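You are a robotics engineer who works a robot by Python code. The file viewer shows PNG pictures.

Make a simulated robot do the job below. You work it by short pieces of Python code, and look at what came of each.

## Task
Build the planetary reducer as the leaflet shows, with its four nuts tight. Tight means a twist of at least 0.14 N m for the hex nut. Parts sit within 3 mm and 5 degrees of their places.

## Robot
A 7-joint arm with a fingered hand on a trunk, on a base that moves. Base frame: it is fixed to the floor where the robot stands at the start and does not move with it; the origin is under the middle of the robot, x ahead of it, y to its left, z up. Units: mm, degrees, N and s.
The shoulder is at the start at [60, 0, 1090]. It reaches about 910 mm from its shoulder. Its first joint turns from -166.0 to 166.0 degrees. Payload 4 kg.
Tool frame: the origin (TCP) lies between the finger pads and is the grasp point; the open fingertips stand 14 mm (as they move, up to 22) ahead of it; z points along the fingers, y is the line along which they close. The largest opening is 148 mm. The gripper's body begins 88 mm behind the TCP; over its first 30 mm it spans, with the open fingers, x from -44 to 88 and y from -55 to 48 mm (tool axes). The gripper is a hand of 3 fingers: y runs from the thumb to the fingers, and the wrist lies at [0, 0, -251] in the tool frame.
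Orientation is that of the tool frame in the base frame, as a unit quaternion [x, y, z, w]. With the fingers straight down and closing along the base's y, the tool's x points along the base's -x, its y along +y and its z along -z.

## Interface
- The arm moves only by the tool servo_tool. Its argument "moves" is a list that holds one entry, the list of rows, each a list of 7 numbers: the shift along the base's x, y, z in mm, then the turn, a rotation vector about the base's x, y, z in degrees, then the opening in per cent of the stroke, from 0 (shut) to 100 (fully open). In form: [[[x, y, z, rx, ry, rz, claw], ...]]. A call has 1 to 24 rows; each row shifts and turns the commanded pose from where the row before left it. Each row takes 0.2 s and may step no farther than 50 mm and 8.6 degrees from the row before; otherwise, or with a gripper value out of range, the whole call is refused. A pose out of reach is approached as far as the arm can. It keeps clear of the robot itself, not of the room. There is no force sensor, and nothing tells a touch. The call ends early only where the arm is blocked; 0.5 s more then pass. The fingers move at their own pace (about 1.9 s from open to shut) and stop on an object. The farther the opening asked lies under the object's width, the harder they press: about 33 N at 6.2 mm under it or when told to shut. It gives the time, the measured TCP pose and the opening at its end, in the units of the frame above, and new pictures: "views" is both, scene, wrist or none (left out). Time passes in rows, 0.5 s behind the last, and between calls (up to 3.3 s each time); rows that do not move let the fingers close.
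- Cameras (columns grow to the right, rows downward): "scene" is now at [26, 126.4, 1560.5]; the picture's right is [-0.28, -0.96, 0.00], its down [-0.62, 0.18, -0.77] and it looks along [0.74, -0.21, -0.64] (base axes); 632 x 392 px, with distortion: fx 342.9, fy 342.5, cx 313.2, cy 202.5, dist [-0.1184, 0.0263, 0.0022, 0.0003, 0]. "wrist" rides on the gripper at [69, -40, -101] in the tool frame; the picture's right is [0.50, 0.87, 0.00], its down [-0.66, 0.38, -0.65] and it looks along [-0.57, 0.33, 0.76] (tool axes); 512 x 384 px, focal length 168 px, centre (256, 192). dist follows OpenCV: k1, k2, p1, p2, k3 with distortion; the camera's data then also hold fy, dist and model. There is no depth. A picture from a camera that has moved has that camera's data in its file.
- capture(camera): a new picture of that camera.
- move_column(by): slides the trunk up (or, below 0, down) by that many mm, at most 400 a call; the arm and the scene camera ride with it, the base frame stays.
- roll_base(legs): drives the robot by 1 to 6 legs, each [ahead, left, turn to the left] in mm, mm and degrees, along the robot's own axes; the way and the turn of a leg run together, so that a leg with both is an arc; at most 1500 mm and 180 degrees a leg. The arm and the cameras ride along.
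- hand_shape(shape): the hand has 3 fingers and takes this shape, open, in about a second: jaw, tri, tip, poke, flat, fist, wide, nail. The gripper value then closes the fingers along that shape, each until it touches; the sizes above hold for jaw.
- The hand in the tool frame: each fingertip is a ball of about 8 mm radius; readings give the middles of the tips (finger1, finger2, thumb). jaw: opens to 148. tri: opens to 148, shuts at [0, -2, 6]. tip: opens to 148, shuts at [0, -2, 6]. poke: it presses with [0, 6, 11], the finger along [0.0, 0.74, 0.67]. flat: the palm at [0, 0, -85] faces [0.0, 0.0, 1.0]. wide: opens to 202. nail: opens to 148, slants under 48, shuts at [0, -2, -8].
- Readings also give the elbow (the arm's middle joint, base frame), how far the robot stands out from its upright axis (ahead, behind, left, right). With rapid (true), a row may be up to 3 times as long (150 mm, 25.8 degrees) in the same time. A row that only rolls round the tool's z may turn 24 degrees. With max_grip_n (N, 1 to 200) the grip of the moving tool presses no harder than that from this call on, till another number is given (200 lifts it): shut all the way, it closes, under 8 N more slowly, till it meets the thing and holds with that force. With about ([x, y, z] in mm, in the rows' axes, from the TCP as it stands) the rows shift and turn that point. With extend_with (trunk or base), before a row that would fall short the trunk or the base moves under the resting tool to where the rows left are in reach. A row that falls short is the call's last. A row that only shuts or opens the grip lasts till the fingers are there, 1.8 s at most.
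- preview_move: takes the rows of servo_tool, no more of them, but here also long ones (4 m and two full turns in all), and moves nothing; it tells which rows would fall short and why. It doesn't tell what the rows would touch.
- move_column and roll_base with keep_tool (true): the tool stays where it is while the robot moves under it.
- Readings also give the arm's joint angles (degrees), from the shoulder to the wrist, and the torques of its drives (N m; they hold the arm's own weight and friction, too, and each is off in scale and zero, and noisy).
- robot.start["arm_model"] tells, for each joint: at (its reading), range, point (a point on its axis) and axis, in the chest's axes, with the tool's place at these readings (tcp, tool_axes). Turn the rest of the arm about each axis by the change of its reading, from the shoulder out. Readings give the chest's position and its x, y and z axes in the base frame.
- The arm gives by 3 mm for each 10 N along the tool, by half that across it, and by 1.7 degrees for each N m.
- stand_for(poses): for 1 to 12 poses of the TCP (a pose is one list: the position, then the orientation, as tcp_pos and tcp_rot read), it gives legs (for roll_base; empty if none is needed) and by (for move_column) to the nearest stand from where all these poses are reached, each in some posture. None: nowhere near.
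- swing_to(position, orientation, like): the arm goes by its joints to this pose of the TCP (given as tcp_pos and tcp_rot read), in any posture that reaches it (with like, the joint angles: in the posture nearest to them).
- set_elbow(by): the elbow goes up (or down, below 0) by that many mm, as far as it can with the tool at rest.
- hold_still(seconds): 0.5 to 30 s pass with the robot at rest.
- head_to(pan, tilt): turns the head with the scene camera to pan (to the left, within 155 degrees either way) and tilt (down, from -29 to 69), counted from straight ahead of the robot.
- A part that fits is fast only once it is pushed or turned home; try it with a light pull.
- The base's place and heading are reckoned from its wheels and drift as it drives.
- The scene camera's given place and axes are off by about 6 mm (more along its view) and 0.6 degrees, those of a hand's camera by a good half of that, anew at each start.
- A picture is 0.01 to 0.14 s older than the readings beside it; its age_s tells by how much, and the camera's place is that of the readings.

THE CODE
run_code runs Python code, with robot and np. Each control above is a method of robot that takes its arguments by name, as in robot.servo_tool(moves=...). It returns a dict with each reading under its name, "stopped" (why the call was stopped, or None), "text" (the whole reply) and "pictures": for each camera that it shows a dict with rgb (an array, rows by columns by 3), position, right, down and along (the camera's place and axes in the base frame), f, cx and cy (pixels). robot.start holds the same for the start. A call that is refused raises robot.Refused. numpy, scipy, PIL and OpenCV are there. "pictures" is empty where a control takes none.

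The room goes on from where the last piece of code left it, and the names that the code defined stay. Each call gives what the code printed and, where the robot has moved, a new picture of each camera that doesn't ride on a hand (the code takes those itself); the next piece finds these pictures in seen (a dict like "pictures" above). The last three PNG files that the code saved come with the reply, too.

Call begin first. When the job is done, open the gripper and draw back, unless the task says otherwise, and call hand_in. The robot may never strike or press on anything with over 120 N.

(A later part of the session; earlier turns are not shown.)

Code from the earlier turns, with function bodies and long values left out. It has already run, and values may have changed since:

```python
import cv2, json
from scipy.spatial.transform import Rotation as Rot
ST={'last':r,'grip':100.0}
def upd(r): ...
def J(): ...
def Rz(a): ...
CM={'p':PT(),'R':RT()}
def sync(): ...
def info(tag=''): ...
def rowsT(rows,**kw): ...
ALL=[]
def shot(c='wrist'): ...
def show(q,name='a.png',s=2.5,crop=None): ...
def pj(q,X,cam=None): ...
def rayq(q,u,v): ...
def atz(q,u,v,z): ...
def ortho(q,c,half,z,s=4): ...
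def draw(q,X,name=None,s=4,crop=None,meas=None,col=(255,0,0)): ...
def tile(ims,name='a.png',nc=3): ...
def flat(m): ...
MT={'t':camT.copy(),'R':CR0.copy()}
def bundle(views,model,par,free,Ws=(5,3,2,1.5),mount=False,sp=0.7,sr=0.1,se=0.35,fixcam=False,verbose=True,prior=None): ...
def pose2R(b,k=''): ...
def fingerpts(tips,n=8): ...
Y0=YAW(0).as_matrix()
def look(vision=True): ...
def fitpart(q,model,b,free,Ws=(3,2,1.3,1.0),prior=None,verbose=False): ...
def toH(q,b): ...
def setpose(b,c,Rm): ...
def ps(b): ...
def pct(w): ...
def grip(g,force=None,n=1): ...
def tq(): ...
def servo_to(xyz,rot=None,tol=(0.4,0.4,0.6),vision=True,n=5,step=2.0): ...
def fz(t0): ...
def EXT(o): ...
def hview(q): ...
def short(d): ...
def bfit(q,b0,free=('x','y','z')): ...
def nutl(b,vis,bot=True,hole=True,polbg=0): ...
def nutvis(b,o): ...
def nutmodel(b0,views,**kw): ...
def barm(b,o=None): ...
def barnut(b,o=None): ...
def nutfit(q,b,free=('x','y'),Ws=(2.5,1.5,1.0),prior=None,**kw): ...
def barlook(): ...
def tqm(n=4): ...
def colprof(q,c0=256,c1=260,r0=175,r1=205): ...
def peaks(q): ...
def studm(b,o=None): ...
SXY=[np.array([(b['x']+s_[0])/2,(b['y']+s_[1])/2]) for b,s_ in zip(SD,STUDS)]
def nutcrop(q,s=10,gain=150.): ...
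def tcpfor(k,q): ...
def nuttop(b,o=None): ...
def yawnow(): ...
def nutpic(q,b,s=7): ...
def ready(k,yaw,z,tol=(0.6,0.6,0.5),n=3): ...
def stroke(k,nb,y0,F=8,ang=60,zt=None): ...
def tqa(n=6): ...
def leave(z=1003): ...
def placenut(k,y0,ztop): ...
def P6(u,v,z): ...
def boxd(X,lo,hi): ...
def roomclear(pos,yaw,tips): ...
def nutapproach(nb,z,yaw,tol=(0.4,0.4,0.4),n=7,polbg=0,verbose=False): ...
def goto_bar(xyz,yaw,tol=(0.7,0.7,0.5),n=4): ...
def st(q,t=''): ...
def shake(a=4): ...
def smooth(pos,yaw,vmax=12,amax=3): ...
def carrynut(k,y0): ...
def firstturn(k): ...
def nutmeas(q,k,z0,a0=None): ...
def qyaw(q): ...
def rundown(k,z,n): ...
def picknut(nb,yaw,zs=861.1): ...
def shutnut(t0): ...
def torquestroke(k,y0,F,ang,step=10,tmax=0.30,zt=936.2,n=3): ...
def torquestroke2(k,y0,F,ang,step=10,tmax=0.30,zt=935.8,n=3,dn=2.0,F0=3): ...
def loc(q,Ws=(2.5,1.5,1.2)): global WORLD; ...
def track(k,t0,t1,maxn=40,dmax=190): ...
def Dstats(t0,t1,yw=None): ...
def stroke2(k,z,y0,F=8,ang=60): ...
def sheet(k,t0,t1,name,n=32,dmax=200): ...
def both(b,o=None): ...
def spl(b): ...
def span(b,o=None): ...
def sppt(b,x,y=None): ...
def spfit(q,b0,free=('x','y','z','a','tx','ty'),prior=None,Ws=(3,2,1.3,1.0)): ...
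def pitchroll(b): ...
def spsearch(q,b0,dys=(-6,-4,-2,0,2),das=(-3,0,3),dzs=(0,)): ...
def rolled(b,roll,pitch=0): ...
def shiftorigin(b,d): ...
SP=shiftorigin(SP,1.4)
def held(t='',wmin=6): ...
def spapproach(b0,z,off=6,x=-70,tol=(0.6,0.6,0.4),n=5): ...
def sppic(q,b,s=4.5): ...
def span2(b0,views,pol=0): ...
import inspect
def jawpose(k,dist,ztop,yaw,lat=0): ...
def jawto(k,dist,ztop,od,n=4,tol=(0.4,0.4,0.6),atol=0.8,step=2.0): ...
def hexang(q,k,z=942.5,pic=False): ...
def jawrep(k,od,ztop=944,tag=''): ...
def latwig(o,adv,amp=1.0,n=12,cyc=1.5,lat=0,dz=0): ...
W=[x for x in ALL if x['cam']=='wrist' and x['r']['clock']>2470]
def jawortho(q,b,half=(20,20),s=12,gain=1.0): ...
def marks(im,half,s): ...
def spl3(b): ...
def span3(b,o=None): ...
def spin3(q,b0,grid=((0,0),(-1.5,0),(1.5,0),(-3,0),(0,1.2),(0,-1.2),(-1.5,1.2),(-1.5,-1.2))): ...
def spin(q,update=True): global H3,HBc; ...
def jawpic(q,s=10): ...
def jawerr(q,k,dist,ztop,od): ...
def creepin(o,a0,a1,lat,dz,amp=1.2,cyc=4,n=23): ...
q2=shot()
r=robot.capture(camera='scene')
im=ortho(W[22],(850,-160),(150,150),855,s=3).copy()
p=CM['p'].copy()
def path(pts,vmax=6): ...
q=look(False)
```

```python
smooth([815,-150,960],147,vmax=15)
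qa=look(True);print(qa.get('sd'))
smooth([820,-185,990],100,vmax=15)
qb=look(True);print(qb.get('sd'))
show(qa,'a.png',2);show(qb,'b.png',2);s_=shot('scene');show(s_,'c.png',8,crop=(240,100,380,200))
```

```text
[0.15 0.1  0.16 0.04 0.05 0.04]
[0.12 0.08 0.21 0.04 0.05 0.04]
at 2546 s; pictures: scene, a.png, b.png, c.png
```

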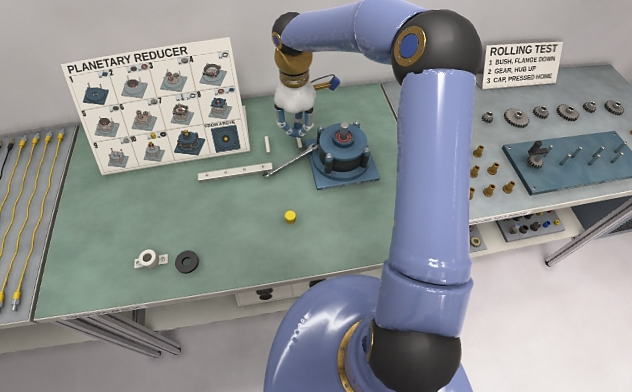

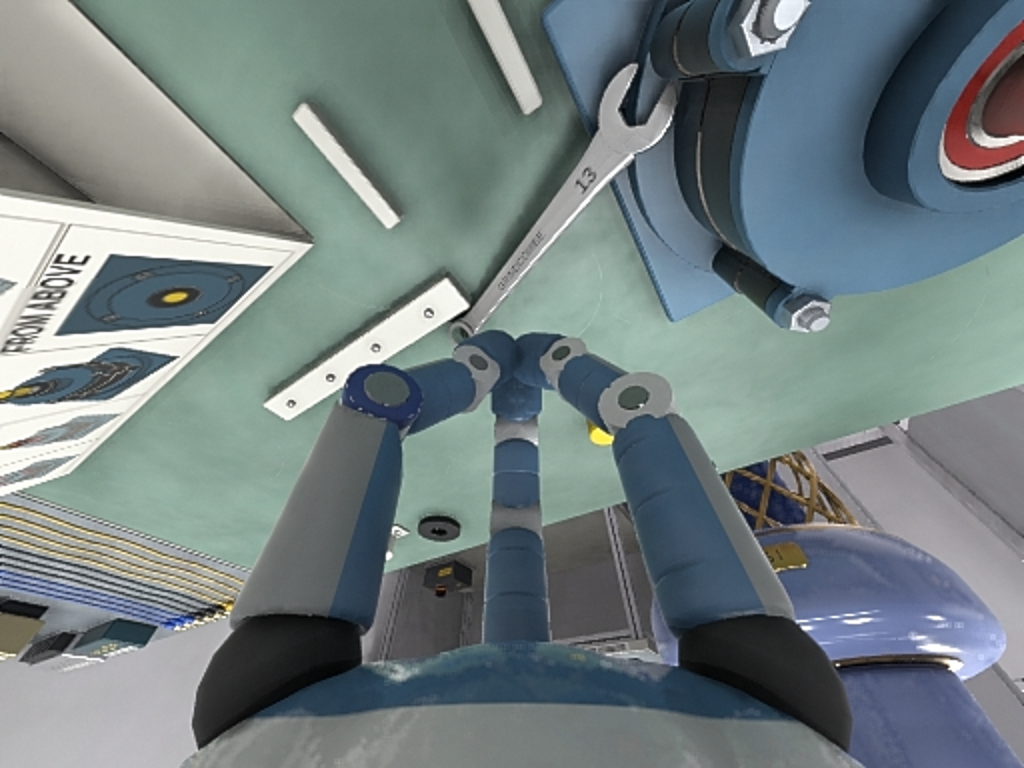

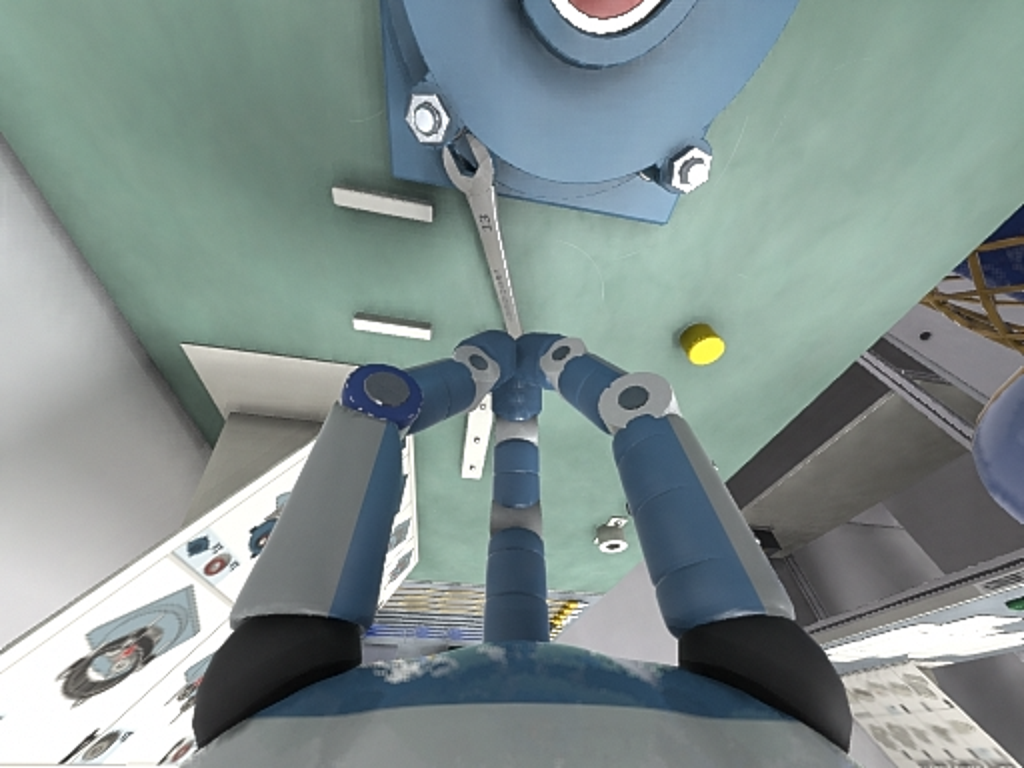

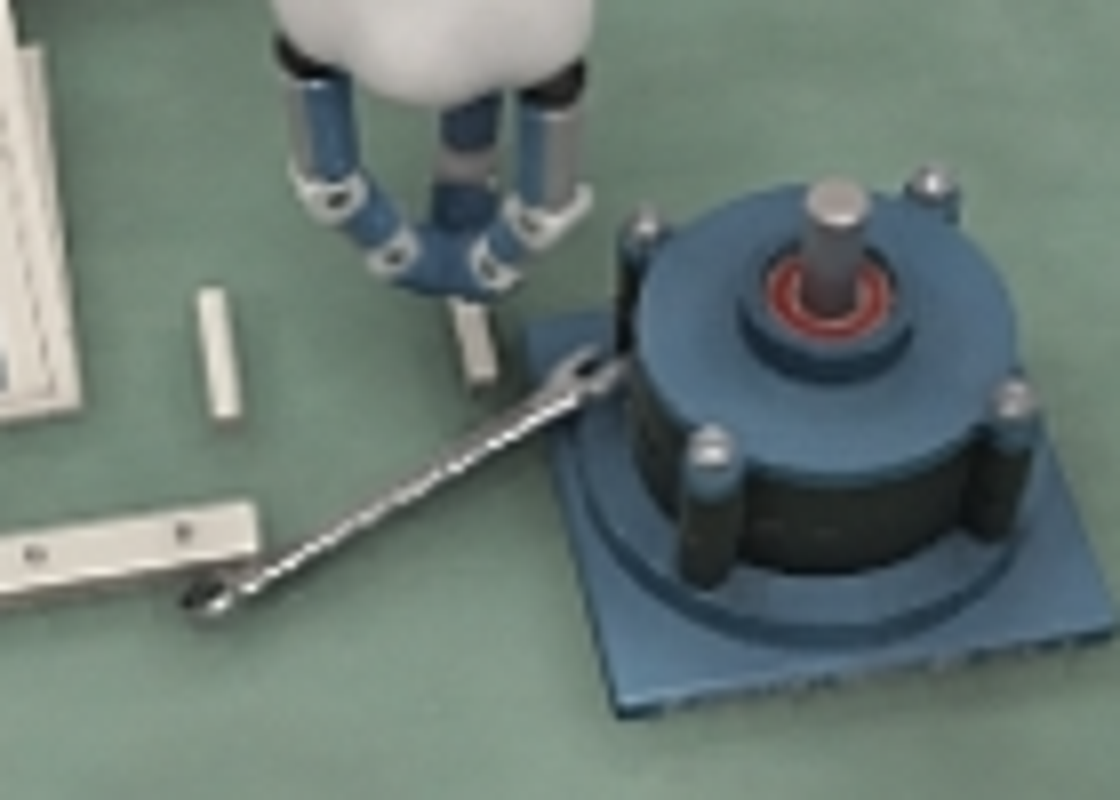

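```python
print({x['r']['shape'] for x in ALL if 'shape' in x['r']})
smooth([760,-130,1010],120,vmax=20)
ims=[];ims2=[]
for sh in ('jaw','tip','nail'):
    upd(robot.hand_shape(shape=sh));ST['grip']=100
    grip(pct(12),200,1)
    q=shot();s_=shot('scene');u,v=pj(s_,CM['p']+[0,0,25])
    ims.append(cv2.resize(q['rgb'][130:330,130:390],None,fx=2.2,fy=2.2,interpolation=cv2.INTER_CUBIC))
    ims2.append(cv2.resize(s_['rgb'][int(v)-30:int(v)+30,int(u)-36:int(u)+36],None,fx=8,fy=8,interpolation=cv2.INTER_CUBIC))
tile(ims+ims2,'a.png',3)
```

```text
{'tri', 'tip', 'nail', 'jaw'}
grip 11.3 [[10.5, 5.7, 5.6], [-11.1, 6.2, 5.8], [0.1, -12.9, 6.1]]
grip 11.3 [[11.3, 5.5, 6.4], [-11.6, 6.4, 5.6], [0.2, -14.2, 6.7]]
grip 11.2 [[10.7, 6.1, -7.8], [-10.9, 6.4, -8.2], [-0.1, -14.1, -7.4]]
at 2560 s; pictures: scene, a.png
```

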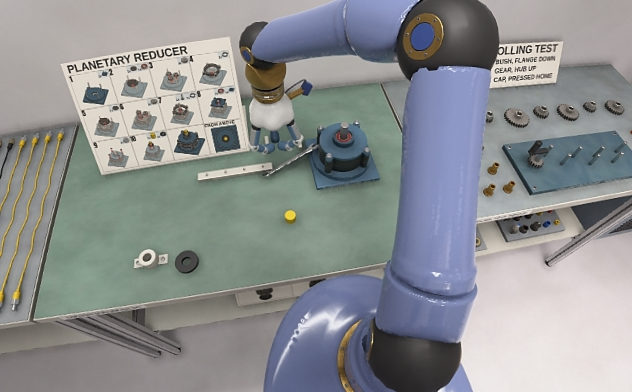

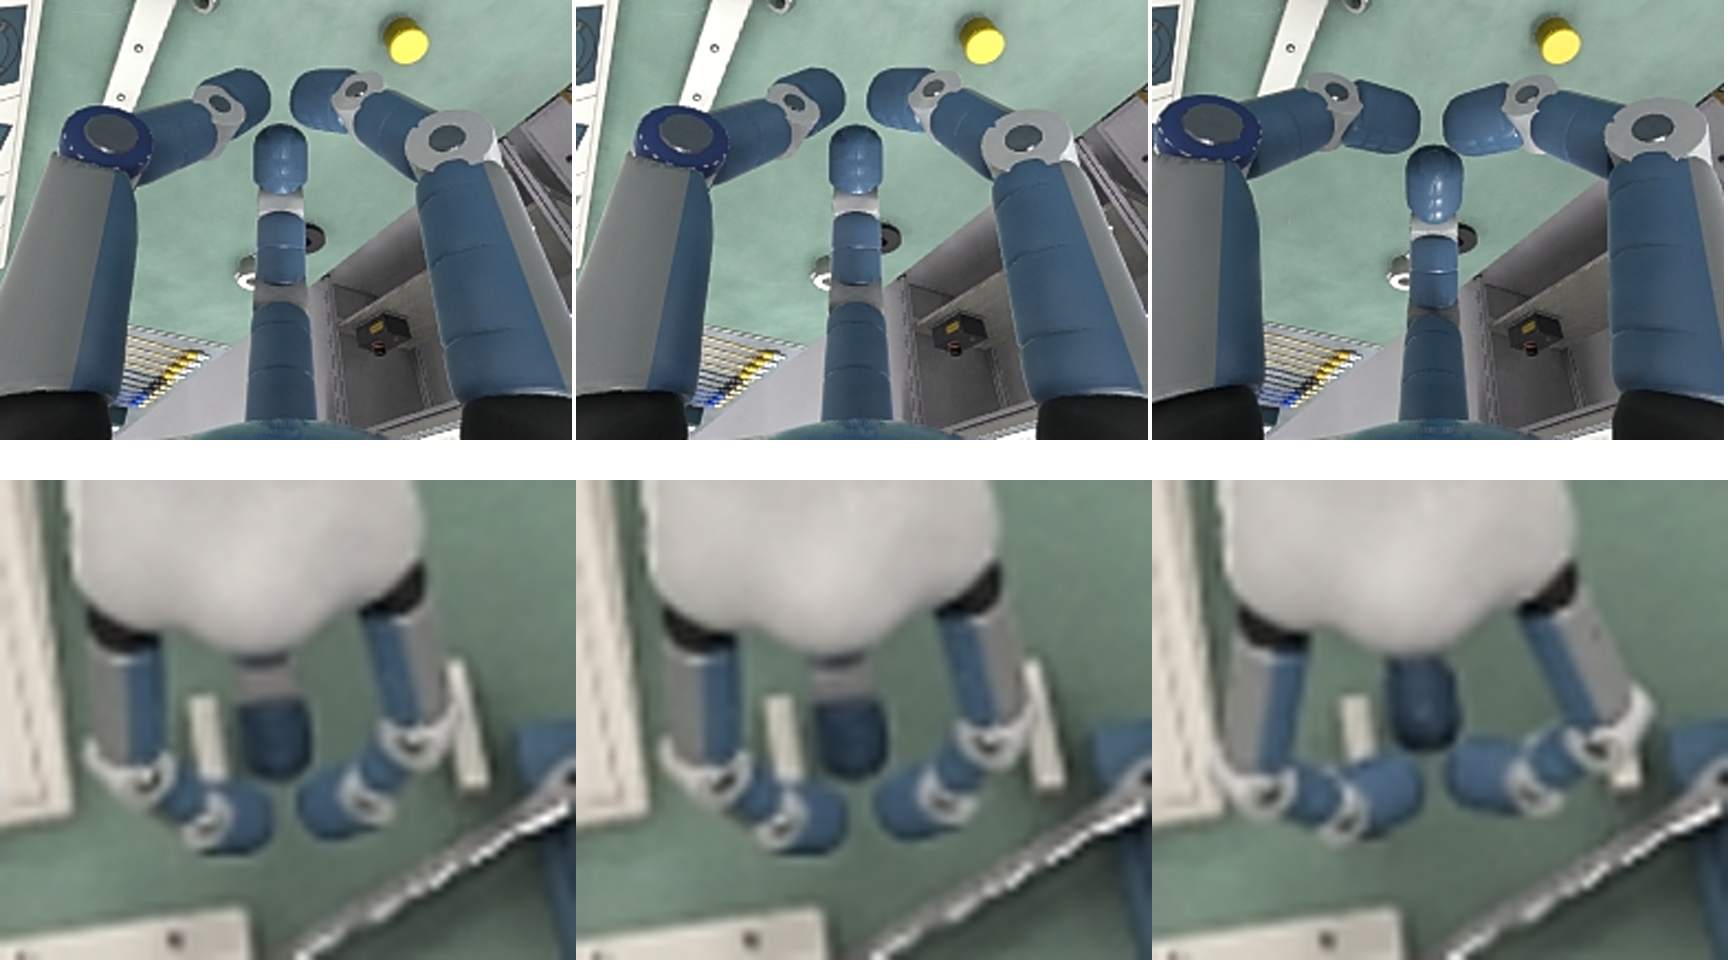

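```python
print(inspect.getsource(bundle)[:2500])
def tri_(obs):
    A=np.zeros((3,3));b=np.zeros(3)
    for q_,u,v in obs:
        o,r=rayq(q_,u,v);r=r/np.linalg.norm(r);M=np.eye(3)-np.outer(r,r);A+=M;b+=M@o
    return np.linalg.solve(A,b)
jc=tri_([(qa,324,51.5),(qb,232.5,77.5)]);print(jc)
rc=atz(qa,231.3,164.8,859);print(rc,np.linalg.norm(jc-rc))
grip(pct(36),200,1)
smooth([815,-175,965],120,vmax=15)
qc=look(True);print(qc.get('sd'));show(qc,'a.png',2)
```

```text
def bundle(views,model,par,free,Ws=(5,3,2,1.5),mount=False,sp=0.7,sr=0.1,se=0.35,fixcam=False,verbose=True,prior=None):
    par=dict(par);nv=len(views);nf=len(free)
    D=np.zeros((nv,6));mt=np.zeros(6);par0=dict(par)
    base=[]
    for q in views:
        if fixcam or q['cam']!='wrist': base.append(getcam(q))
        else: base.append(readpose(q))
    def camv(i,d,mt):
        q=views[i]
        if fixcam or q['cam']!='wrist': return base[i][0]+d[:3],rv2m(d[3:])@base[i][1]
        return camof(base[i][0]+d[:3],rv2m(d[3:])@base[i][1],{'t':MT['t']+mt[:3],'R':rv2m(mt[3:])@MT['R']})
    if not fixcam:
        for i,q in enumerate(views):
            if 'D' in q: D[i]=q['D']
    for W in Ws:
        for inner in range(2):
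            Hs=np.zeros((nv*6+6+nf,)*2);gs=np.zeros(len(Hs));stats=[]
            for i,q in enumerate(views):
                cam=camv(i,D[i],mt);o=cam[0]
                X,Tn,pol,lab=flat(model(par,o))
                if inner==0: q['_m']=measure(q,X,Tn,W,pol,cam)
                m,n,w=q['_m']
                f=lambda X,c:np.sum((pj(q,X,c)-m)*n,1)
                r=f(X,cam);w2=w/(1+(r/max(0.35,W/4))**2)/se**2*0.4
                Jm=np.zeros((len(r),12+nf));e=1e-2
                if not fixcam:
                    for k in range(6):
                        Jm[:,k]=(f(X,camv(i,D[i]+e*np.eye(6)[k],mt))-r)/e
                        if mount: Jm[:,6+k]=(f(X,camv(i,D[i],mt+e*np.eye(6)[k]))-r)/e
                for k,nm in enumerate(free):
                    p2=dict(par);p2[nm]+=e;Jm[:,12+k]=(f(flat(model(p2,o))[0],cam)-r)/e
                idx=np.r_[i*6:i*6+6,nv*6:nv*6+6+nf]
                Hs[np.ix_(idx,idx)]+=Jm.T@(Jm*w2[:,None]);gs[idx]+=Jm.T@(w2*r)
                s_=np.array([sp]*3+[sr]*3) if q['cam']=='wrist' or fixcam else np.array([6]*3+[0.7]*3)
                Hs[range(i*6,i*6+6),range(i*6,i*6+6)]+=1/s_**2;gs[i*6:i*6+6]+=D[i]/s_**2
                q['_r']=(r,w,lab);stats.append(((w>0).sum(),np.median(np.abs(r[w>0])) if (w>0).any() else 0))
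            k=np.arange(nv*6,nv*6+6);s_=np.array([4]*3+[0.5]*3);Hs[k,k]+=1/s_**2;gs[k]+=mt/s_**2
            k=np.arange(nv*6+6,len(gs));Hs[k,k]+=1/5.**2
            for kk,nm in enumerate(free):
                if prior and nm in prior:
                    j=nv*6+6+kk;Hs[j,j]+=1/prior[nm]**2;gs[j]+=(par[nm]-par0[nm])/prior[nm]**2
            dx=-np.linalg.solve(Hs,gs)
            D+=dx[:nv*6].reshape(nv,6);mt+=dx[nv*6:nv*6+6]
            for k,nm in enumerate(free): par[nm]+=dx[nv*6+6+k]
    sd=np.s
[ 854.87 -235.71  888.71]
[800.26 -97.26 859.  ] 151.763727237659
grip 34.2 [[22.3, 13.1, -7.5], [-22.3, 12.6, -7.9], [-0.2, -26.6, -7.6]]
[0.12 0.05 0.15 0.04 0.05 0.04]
at 2563 s; pictures: scene, a.png
```

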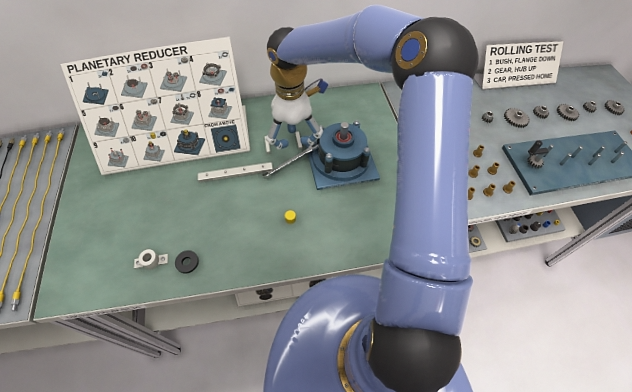

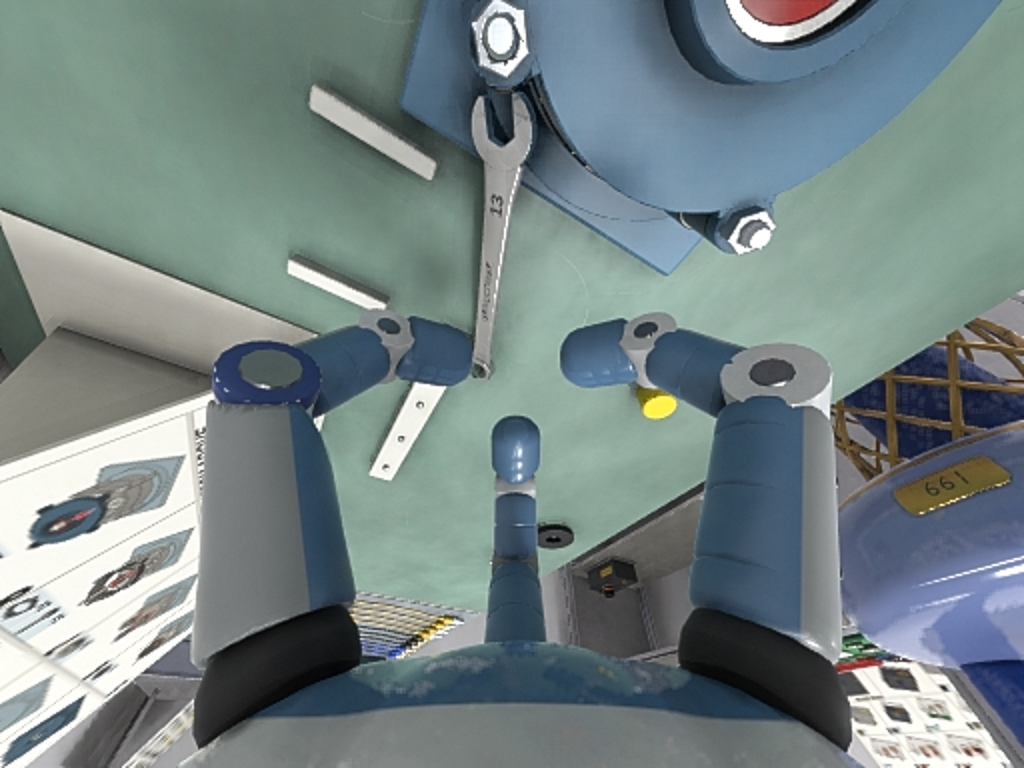

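```python
d=jc-(rc-[0,0,3.5]);xa=d/np.linalg.norm(d);ya=np.cross([0,0,1],xa);ya/=np.linalg.norm(ya);Rm=np.stack([xa,ya,np.cross(xa,ya)],1)@Rz(-0.93).as_matrix()
res=[]
for roll in (-15,0,15):
    b0=setpose(dict(SP),jc,Rm@Rot.from_euler('x',roll,degrees=True).as_matrix())
    vs=[{k:v for k,v in x.items() if k!='D'} for x in (qa,qb,qc)]
    b=bundle(vs,span,b0,['x','y','z','a','tx','ty'],Ws=(3,2,1.3,1.0),fixcam=True,verbose=False,sp=0.3,sr=0.05)
    sc=sum((v['_r'][1]/(1+(v['_r'][0]/0.4)**2)).sum() for v in vs);print(roll,ps(b),pitchroll(b),sc);res.append((sc,b))
FB_=max(res,key=lambda x:x[0])[1]
tile([draw(x,flat(span(FB_))[0],None,s=5) for x in (qa,qb,qc)],'a.png',3)
```

```text
-15 xyz 855.71 -234.76 885.37 tilt -17.40 13.54 a -70.48 (np.float64(11.663469284682959), np.float64(-18.432428535041378)) 218.28411047512037
0 xyz 856.03 -235.45 885.96 tilt -17.08 12.53 a -70.35 (np.float64(11.686984631215104), np.float64(-17.416722279330667)) 216.55413680332288
15 xyz 855.27 -236.57 886.73 tilt -8.07 -10.16 a -68.61 (np.float64(11.196327260858705), np.float64(6.474686613945897)) 150.82551836382638
at 2563 s; pictures: none, as the robot has not moved
```

```python
ims=[draw(x,flat(span(FB_))[0],None,s=4) for x in (qa,qb,qc)];print([i.shape for i in ims])
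tile(ims,'b.png',3)
```

```text
[(692, 584, 3), (596, 304, 3), (688, 260, 3)]
at 2563 s; pictures: b.png
```

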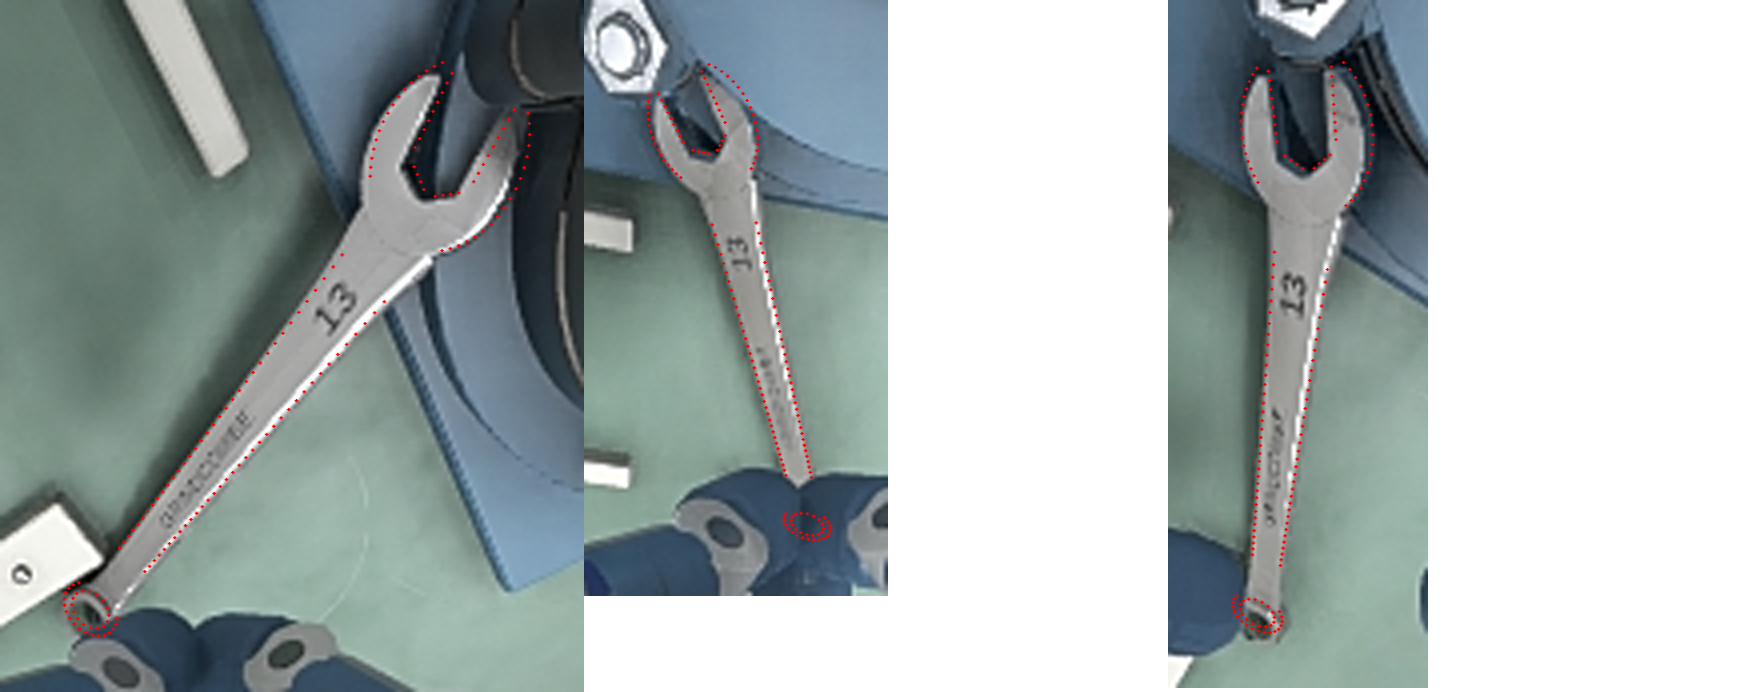

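```python
def spgrasp(b,x=-75,off=6,dz=-7.3,up=0,roll=None):
    Rm=pose2R(b);p=np.array([b['x'],b['y'],b['z']])+Rm@[x,b['sy']-off,dz+up]
    return p,Rot.from_matrix(Rm@Rz(-150).as_matrix()@Y0)
def clear(p,R,tips):
    S=fingerpts(tips);X=p+R.apply(S[:,:3]);r=S[:,3]
    def cyl(c,rr,zt): 
        d=np.hypot(X[:,0]-c[0],X[:,1]-c[1])-rr;h=X[:,2]-zt
        return (np.where((d>0)&(h>0),np.hypot(d,h),np.maximum(d,h))-r).min()
    return dict(housing=cyl((816.75,-301.55),62,936),post0=cyl(SXY[0],10,947),post1=cyl(SXY[1],10,947),table=(X[:,2]-r).min()-849.2,plate=np.min(np.maximum(X[:,1]+215,X[:,2]-862)-r))
for x in (-72,-76,-80):
    p,R=spgrasp(FB_,x);print(x,p.round(1),{k:round(v,1) for k,v in clear(p,R,ST['last']['fingertips']).items()},'cam',(p+R.apply(MT['t'])).round(0))
p,R=spgrasp(FB_,-76,up=35);print(p,{k:round(v,1) for k,v in clear(p,R,ST['last']['fingertips']).items()})
```

```text
-72 [ 820.6 -173.7  866.7] {'housing': np.float64(10.1), 'post0': np.float64(32.5), 'post1': np.float64(44.5), 'table': np.float64(7.4), 'plate': np.float64(11.6)} cam [ 906. -196.  958.]
-76 [ 819.1 -170.1  865.9] {'housing': np.float64(13.7), 'post0': np.float64(35.9), 'post1': np.float64(45.3), 'table': np.float64(6.6), 'plate': np.float64(12.8)} cam [ 905. -193.  958.]
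-80 [ 817.7 -166.4  865.1] {'housing': np.float64(17.3), 'post0': np.float64(39.3), 'post1': np.float64(46.4), 'table': np.float64(5.8), 'plate': np.float64(13.9)} cam [ 903. -189.  957.]
[ 827.19 -159.71  898.36] {'housing': np.float64(29.9), 'post0': np.float64(40.4), 'post1': np.float64(58.9), 'table': np.float64(39.0), 'plate': np.float64(43.3)}
at 2563 s; pictures: none, as the robot has not moved
```

```python
def smoothR(pos,R,vmax=12,amax=6):
    d=np.array(pos,float)-CM['p'];rv=(R*CM['R'].inv()).as_rotvec(degrees=True)
    n=int(max(4,np.ceil(np.linalg.norm(d)/vmax*1.5),np.ceil(np.linalg.norm(rv)/amax*1.5)))
    t=np.linspace(0,1,n+1);s_=np.diff(3*t**2-2*t**3)
    return rowsT([list(d*x)+list(rv*x)+[ST['grip']] for x in s_])
p,R=spgrasp(FB_,-76,up=75);smoothR(p,R);qd=look(True);print(qd.get('sd'))
p,R=spgrasp(FB_,-76,up=25);smoothR(p,R,8);qe=look(True);print(qe.get('sd'));info()
res=[]
for roll in (-8,0,8):
  for s in (-2,0):
    b0=setpose(dict(FB_),np.array([FB_['x'],FB_['y'],FB_['z']])+s*pose2R(FB_)[:,0],pose2R(FB_)@Rot.from_euler('x',roll,degrees=True).as_matrix())
    vs=[{k:v for k,v in x.items() if k!='D'} for x in (qa,qc,qd,qe)]
    b=bundle(vs,span,b0,['x','y','z','a','tx','ty'],Ws=(3,2,1.3,1.0),fixcam=True,verbose=False,sp=0.3,sr=0.05)
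    sc=sum((v['_r'][1]/(1+(v['_r'][0]/0.4)**2)).sum() for v in vs);print(roll,ps(b),np.round(pitchroll(b),1),round(sc));res.append((sc,b))
FB2=max(res,key=lambda x:x[0])[1]
tile([draw(x,flat(span(FB2))[0],None,s=4) for x in (qd,qe)],'c.png',3);show(qe,'a.png',2)
```

```text
[0.15 0.13 0.16 0.05 0.04 0.05]
[0.17 0.12 0.11 0.05 0.04 0.05]
 t 2567.6 cmd [ 825.4 -162.1  889.2] err [-1.  -0.6  0.8] rot err [-0.12 -0.01 -0.04] w 34.0 J [0.3, 70.4, 36.6, 56.4, -46.0, 84.7, -164.4] cz 1153.5
-8 xyz 855.51 -232.72 883.83 tilt -18.55 19.64 a -70.56 [ 10.6 -24.5] 284
-8 xyz 855.62 -234.00 884.19 tilt -17.37 15.75 a -70.43 [ 10.8 -20.5] 253
0 xyz 855.46 -232.68 883.90 tilt -18.44 19.14 a -70.54 [ 10.7 -24. ] 281
0 xyz 855.66 -234.00 884.26 tilt -17.27 15.21 a -70.36 [ 10.9 -20. ] 253
8 xyz 855.32 -232.56 884.28 tilt -17.68 16.18 a -70.35 [ 11. -21.] 274
8 xyz 855.73 -234.14 884.33 tilt -16.80 13.69 a -70.18 [ 11.  -18.5] 255
at 2568 s; pictures: scene, c.png, a.png
```

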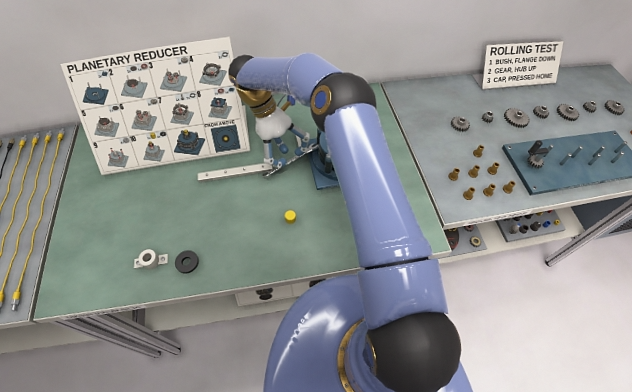

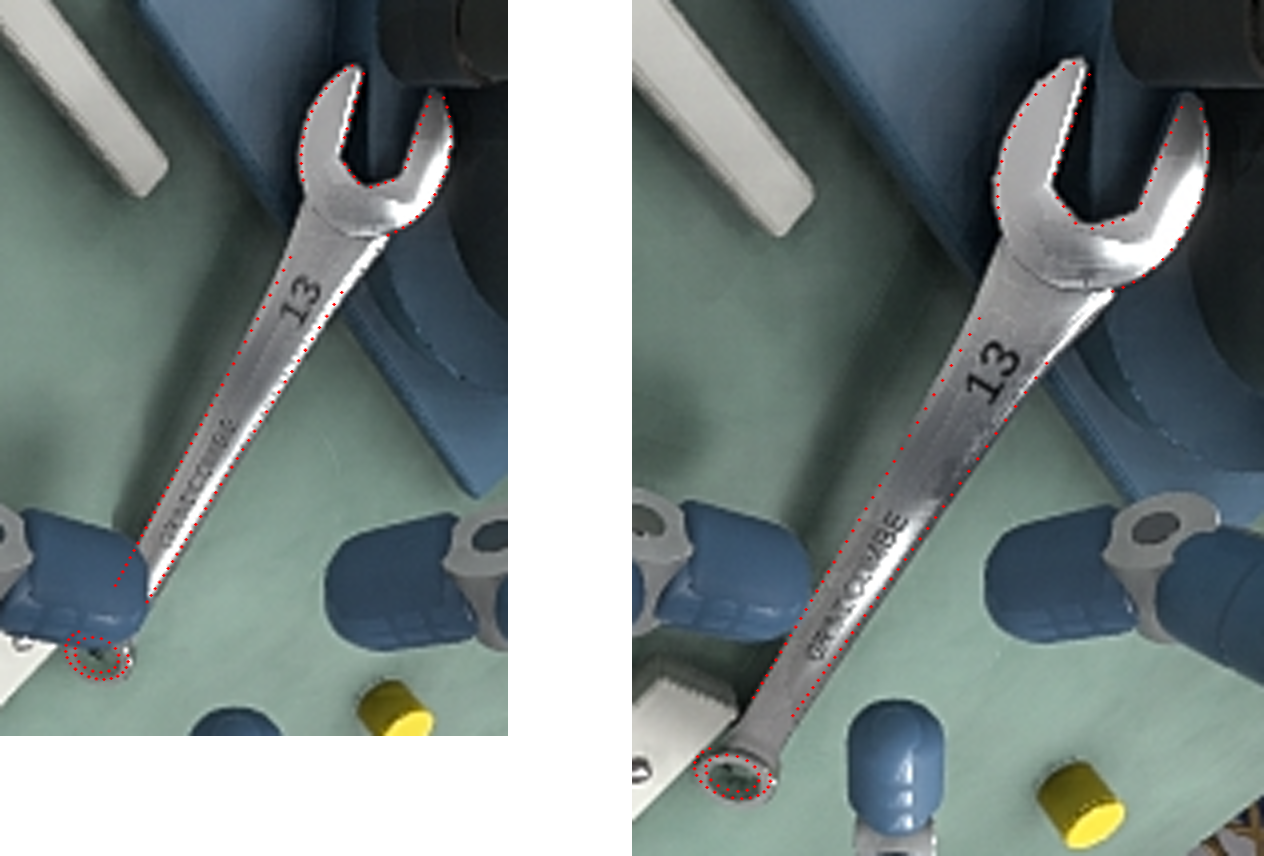

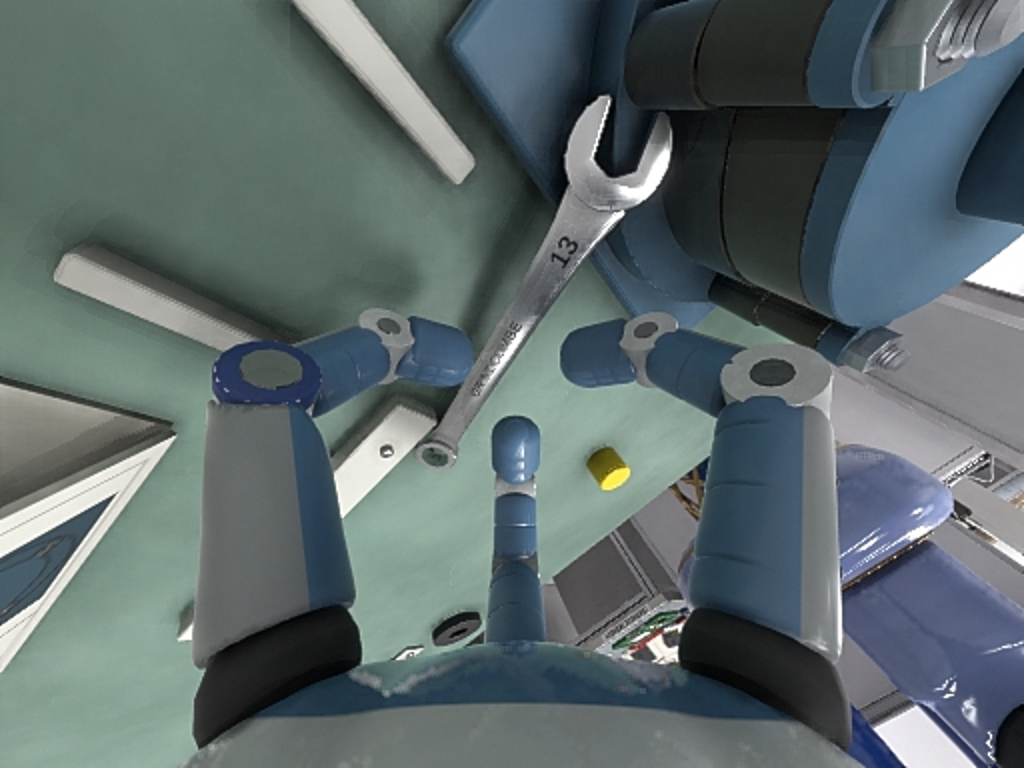

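```python
res=[]
for roll in (0,-8,-16,-24):
  for s in (0,1.5):
    b0=setpose(dict(FB2),np.array([FB2['x'],FB2['y'],FB2['z']])+s*pose2R(FB2)[:,0],pose2R(FB2)@Rot.from_euler('x',roll,degrees=True).as_matrix())
    vs=[{k:v for k,v in x.items() if k!='D'} for x in (qa,qb,qc,qd,qe)]
    b=bundle(vs,span,b0,['x','y','z','a','tx','ty'],Ws=(3,2,1.3,1.0),fixcam=True,verbose=False,sp=0.3,sr=0.05)
    sc=sum((v['_r'][1]/(1+(v['_r'][0]/0.4)**2)).sum() for v in vs);print(roll,ps(b),np.round(pitchroll(b),1),round(sc));res.append((sc,b))
FB3=max(res,key=lambda x:x[0])[1]
ims=[]
for x in (qa,qb,qc,qd,qe):
    u,v=pj(x,np.array([FB3['x'],FB3['y'],FB3['z']]));ims.append(draw(x,flat(span(FB3))[0],None,s=8,crop=(u-32,v-28,u+32,v+36)))
tile(ims,'a.png',3)
```

```text
0 xyz 855.44 -232.64 883.07 tilt -18.11 20.16 a -70.47 [ 10.  -24.9] 351
0 xyz 855.52 -232.80 883.62 tilt -18.57 19.96 a -70.54 [ 10.5 -24.8] 354
-8 xyz 855.43 -232.63 883.06 tilt -18.10 20.14 a -70.47 [ 10.  -24.9] 351
-8 xyz 855.53 -232.79 883.63 tilt -18.62 20.04 a -70.55 [ 10.5 -24.9] 354
-16 xyz 855.44 -232.63 883.05 tilt -18.13 20.13 a -70.47 [ 10.  -24.9] 352
-16 xyz 855.53 -232.79 883.60 tilt -18.62 20.06 a -70.54 [ 10.5 -25. ] 353
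-24 xyz 855.46 -232.61 883.03 tilt -18.20 20.27 a -70.47 [ 10. -25.] 352
-24 xyz 855.57 -232.86 883.58 tilt -18.63 20.34 a -70.57 [ 10.4 -25.2] 350
at 2568 s; pictures: a.png
```

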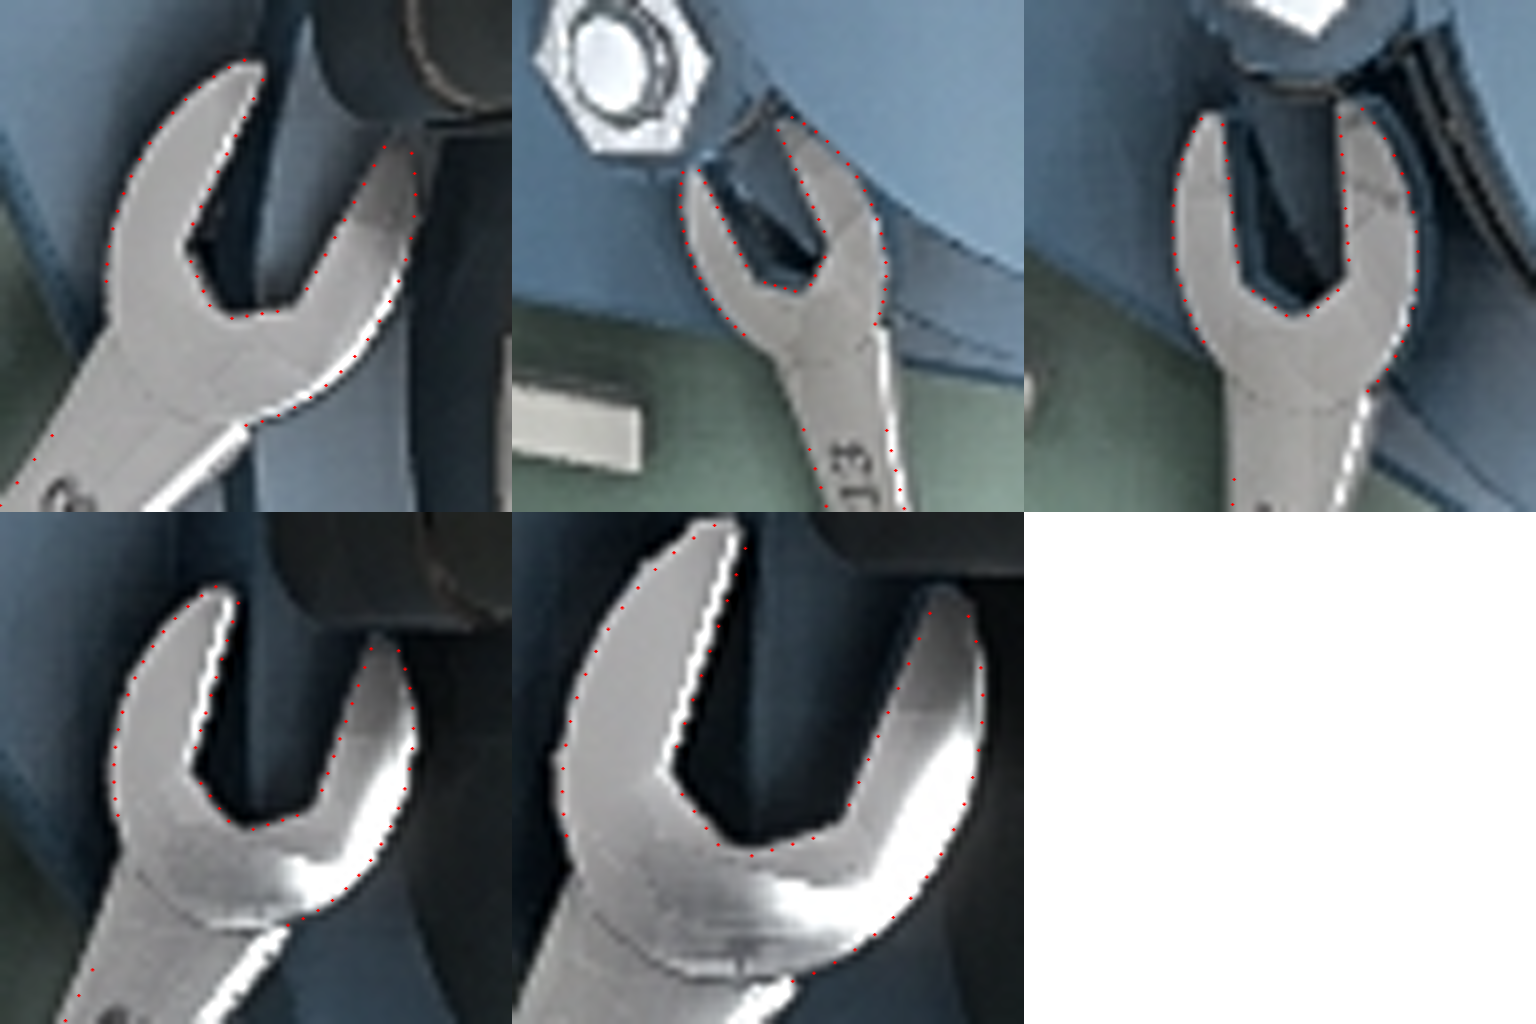

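```python
grip(pct(30),200,1)
FG=setpose(dict(FB3),np.array([FB3['x'],FB3['y'],FB3['z']]),pose2R(FB3))
def spgrasp(b,x=-75,off=6,dz=-7.3,up=0,droll=0):
    Rm=pose2R(b);c=np.array([b['x'],b['y'],b['z']])+Rm@[x,b['sy'],-2.8];R2=Rm@Rot.from_euler('x',droll,degrees=True).as_matrix()
    return c+R2@[0,-off,dz+2.8+up],Rot.from_matrix(R2@Rz(-150).as_matrix()@Y0)
for dr in (0,3,6):
    p,R=spgrasp(FG,-75,off=5,dz=-7.0,droll=dr);print(dr,p.round(1),{k:round(float(v),1) for k,v in clear(p,R,ST['last']['fingertips']).items()})
p,R=spgrasp(FG,-75,off=5,dz=-7.0,droll=3,up=12);smoothR(p,R,6);q=look(True)
T0=tq()
p,R=spgrasp(FG,-75,off=5,dz=-7.0,droll=3);q=servo_to(p,R,tol=(0.6,0.6,0.5),n=3)
print(fz(T0).round(1),(CM['p']-p).round(2));hb=toH(q,FG);print(ps(hb))
hb2=fitpart(hview(q),span,hb,['x','y','z','a','tx','ty'],Ws=(2,1.3,1),prior={'z':0.6,'tx':1.5,'ty':1});print(ps(hb2))
show(q,'a.png',2);tile([sppic(q,hb)],'b.png',1)
```

```text
grip 28.5 [[16.7, 10.6, -10.2], [-17.1, 9.8, -9.4], [-0.4, -21.1, -9.2]]
0 [ 819.3 -168.5  866.8] {'housing': 19.7, 'post0': 34.6, 'post1': 54.2, 'table': 6.5, 'plate': 18.2}
3 [ 819.4 -168.5  866.5] {'housing': 18.2, 'post0': 35.5, 'post1': 51.5, 'table': 8.4, 'plate': 17.8}
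6 [ 819.5 -168.5  866.2] {'housing': 16.8, 'post0': 36.4, 'post1': 48.7, 'table': 9.9, 'plate': 17.3}
[ 1.5  0.4  0.2 -0.2  0.4 -0. ] [-0.19 -0.65  0.34]
xyz -68.73 29.65 6.88 tilt 2.97 -1.58 a 150.43
xyz -68.93 29.27 7.30 tilt 4.38 -2.02 a 150.68
at 2572 s; pictures: scene, a.png, b.png
```

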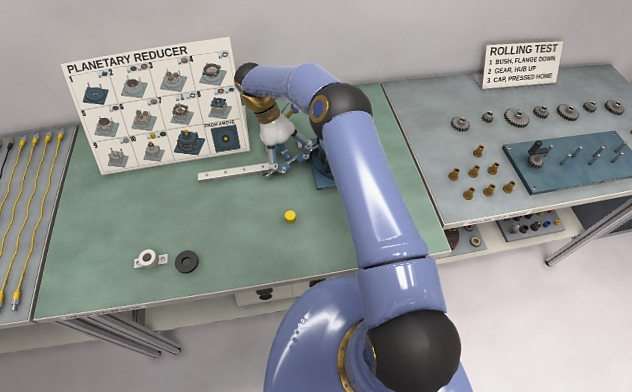

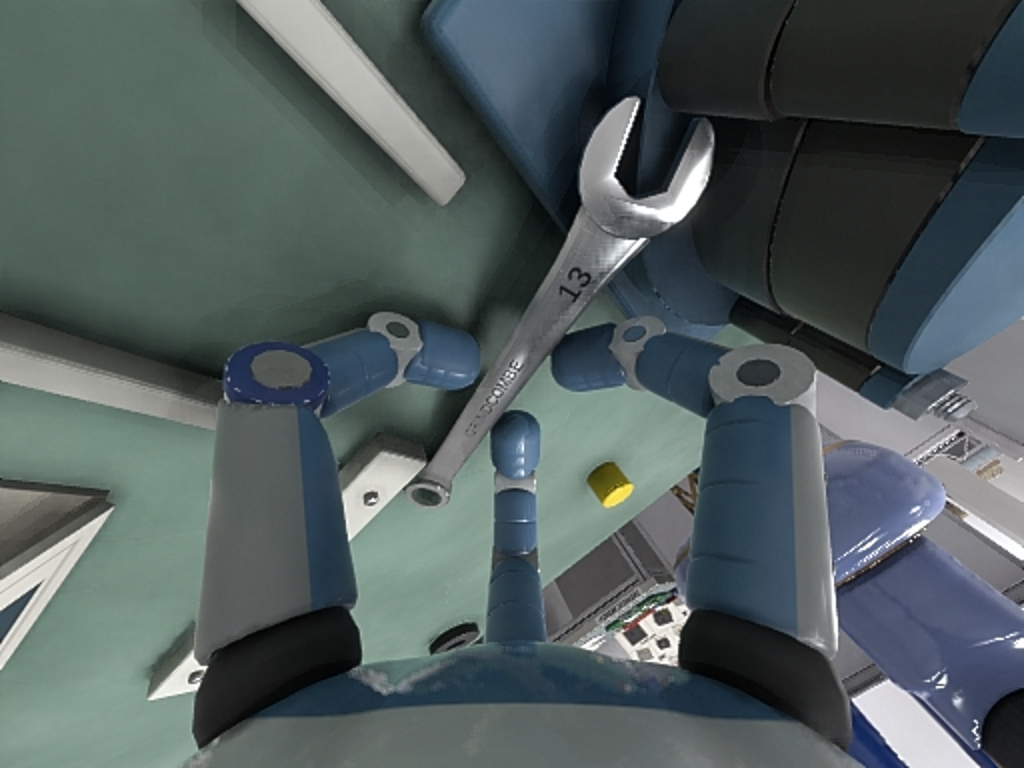

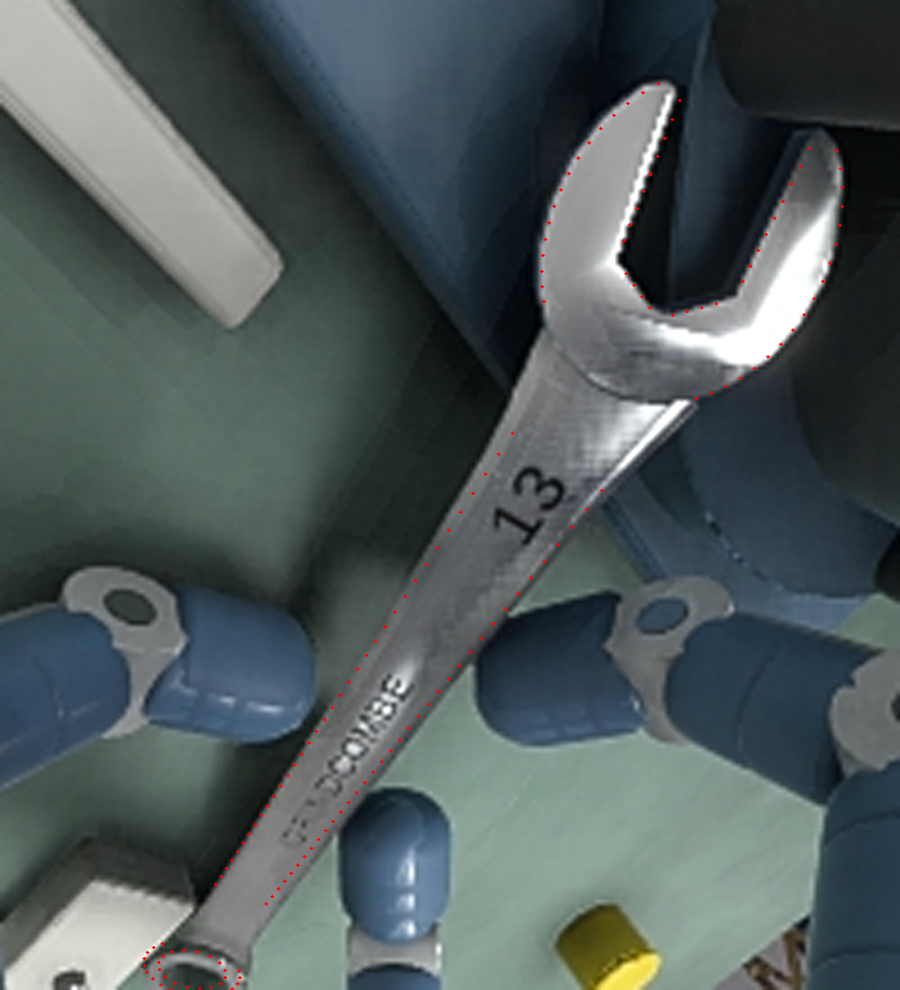

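```python
grip(0,6,2);q1=look(True)
grip(0,12,2);q2=look(True)
ims=[]
for q in (q1,q2):
    hb3=fitpart(hview(q),span,hb2,['x','y','z','a','tx','ty'],Ws=(4,3,2,1.3,1),prior={'z':1.5,'tx':3,'ty':2});print(ps(hb3),np.round(pitchroll(hb3),1));ims.append(draw(hview(q),flat(span(hb3))[0],None,s=4,crop=(180,30,380,270)))
print(fz(T0).round(1));tile(ims,'b.png',2)
```

```text
grip 11.9 [[7.4, 4.8, -7.7], [-7.9, 6.6, -8.2], [-0.5, -21.0, -7.0]]
grip 5.2 [[3.7, 1.3, -9.8], [-4.7, 0.0, -9.9], [0.7, -13.7, -10.6]]
xyz -69.80 29.36 5.56 tilt -2.26 0.65 a 150.56 [-0.5  2.3]
xyz -68.84 30.73 5.64 tilt -0.35 0.13 a 150.63 [-0.1  0.4]
[ 1.2  1.3  2.3 -0.2 -0.   0. ]
at 2574 s; pictures: scene, b.png
```

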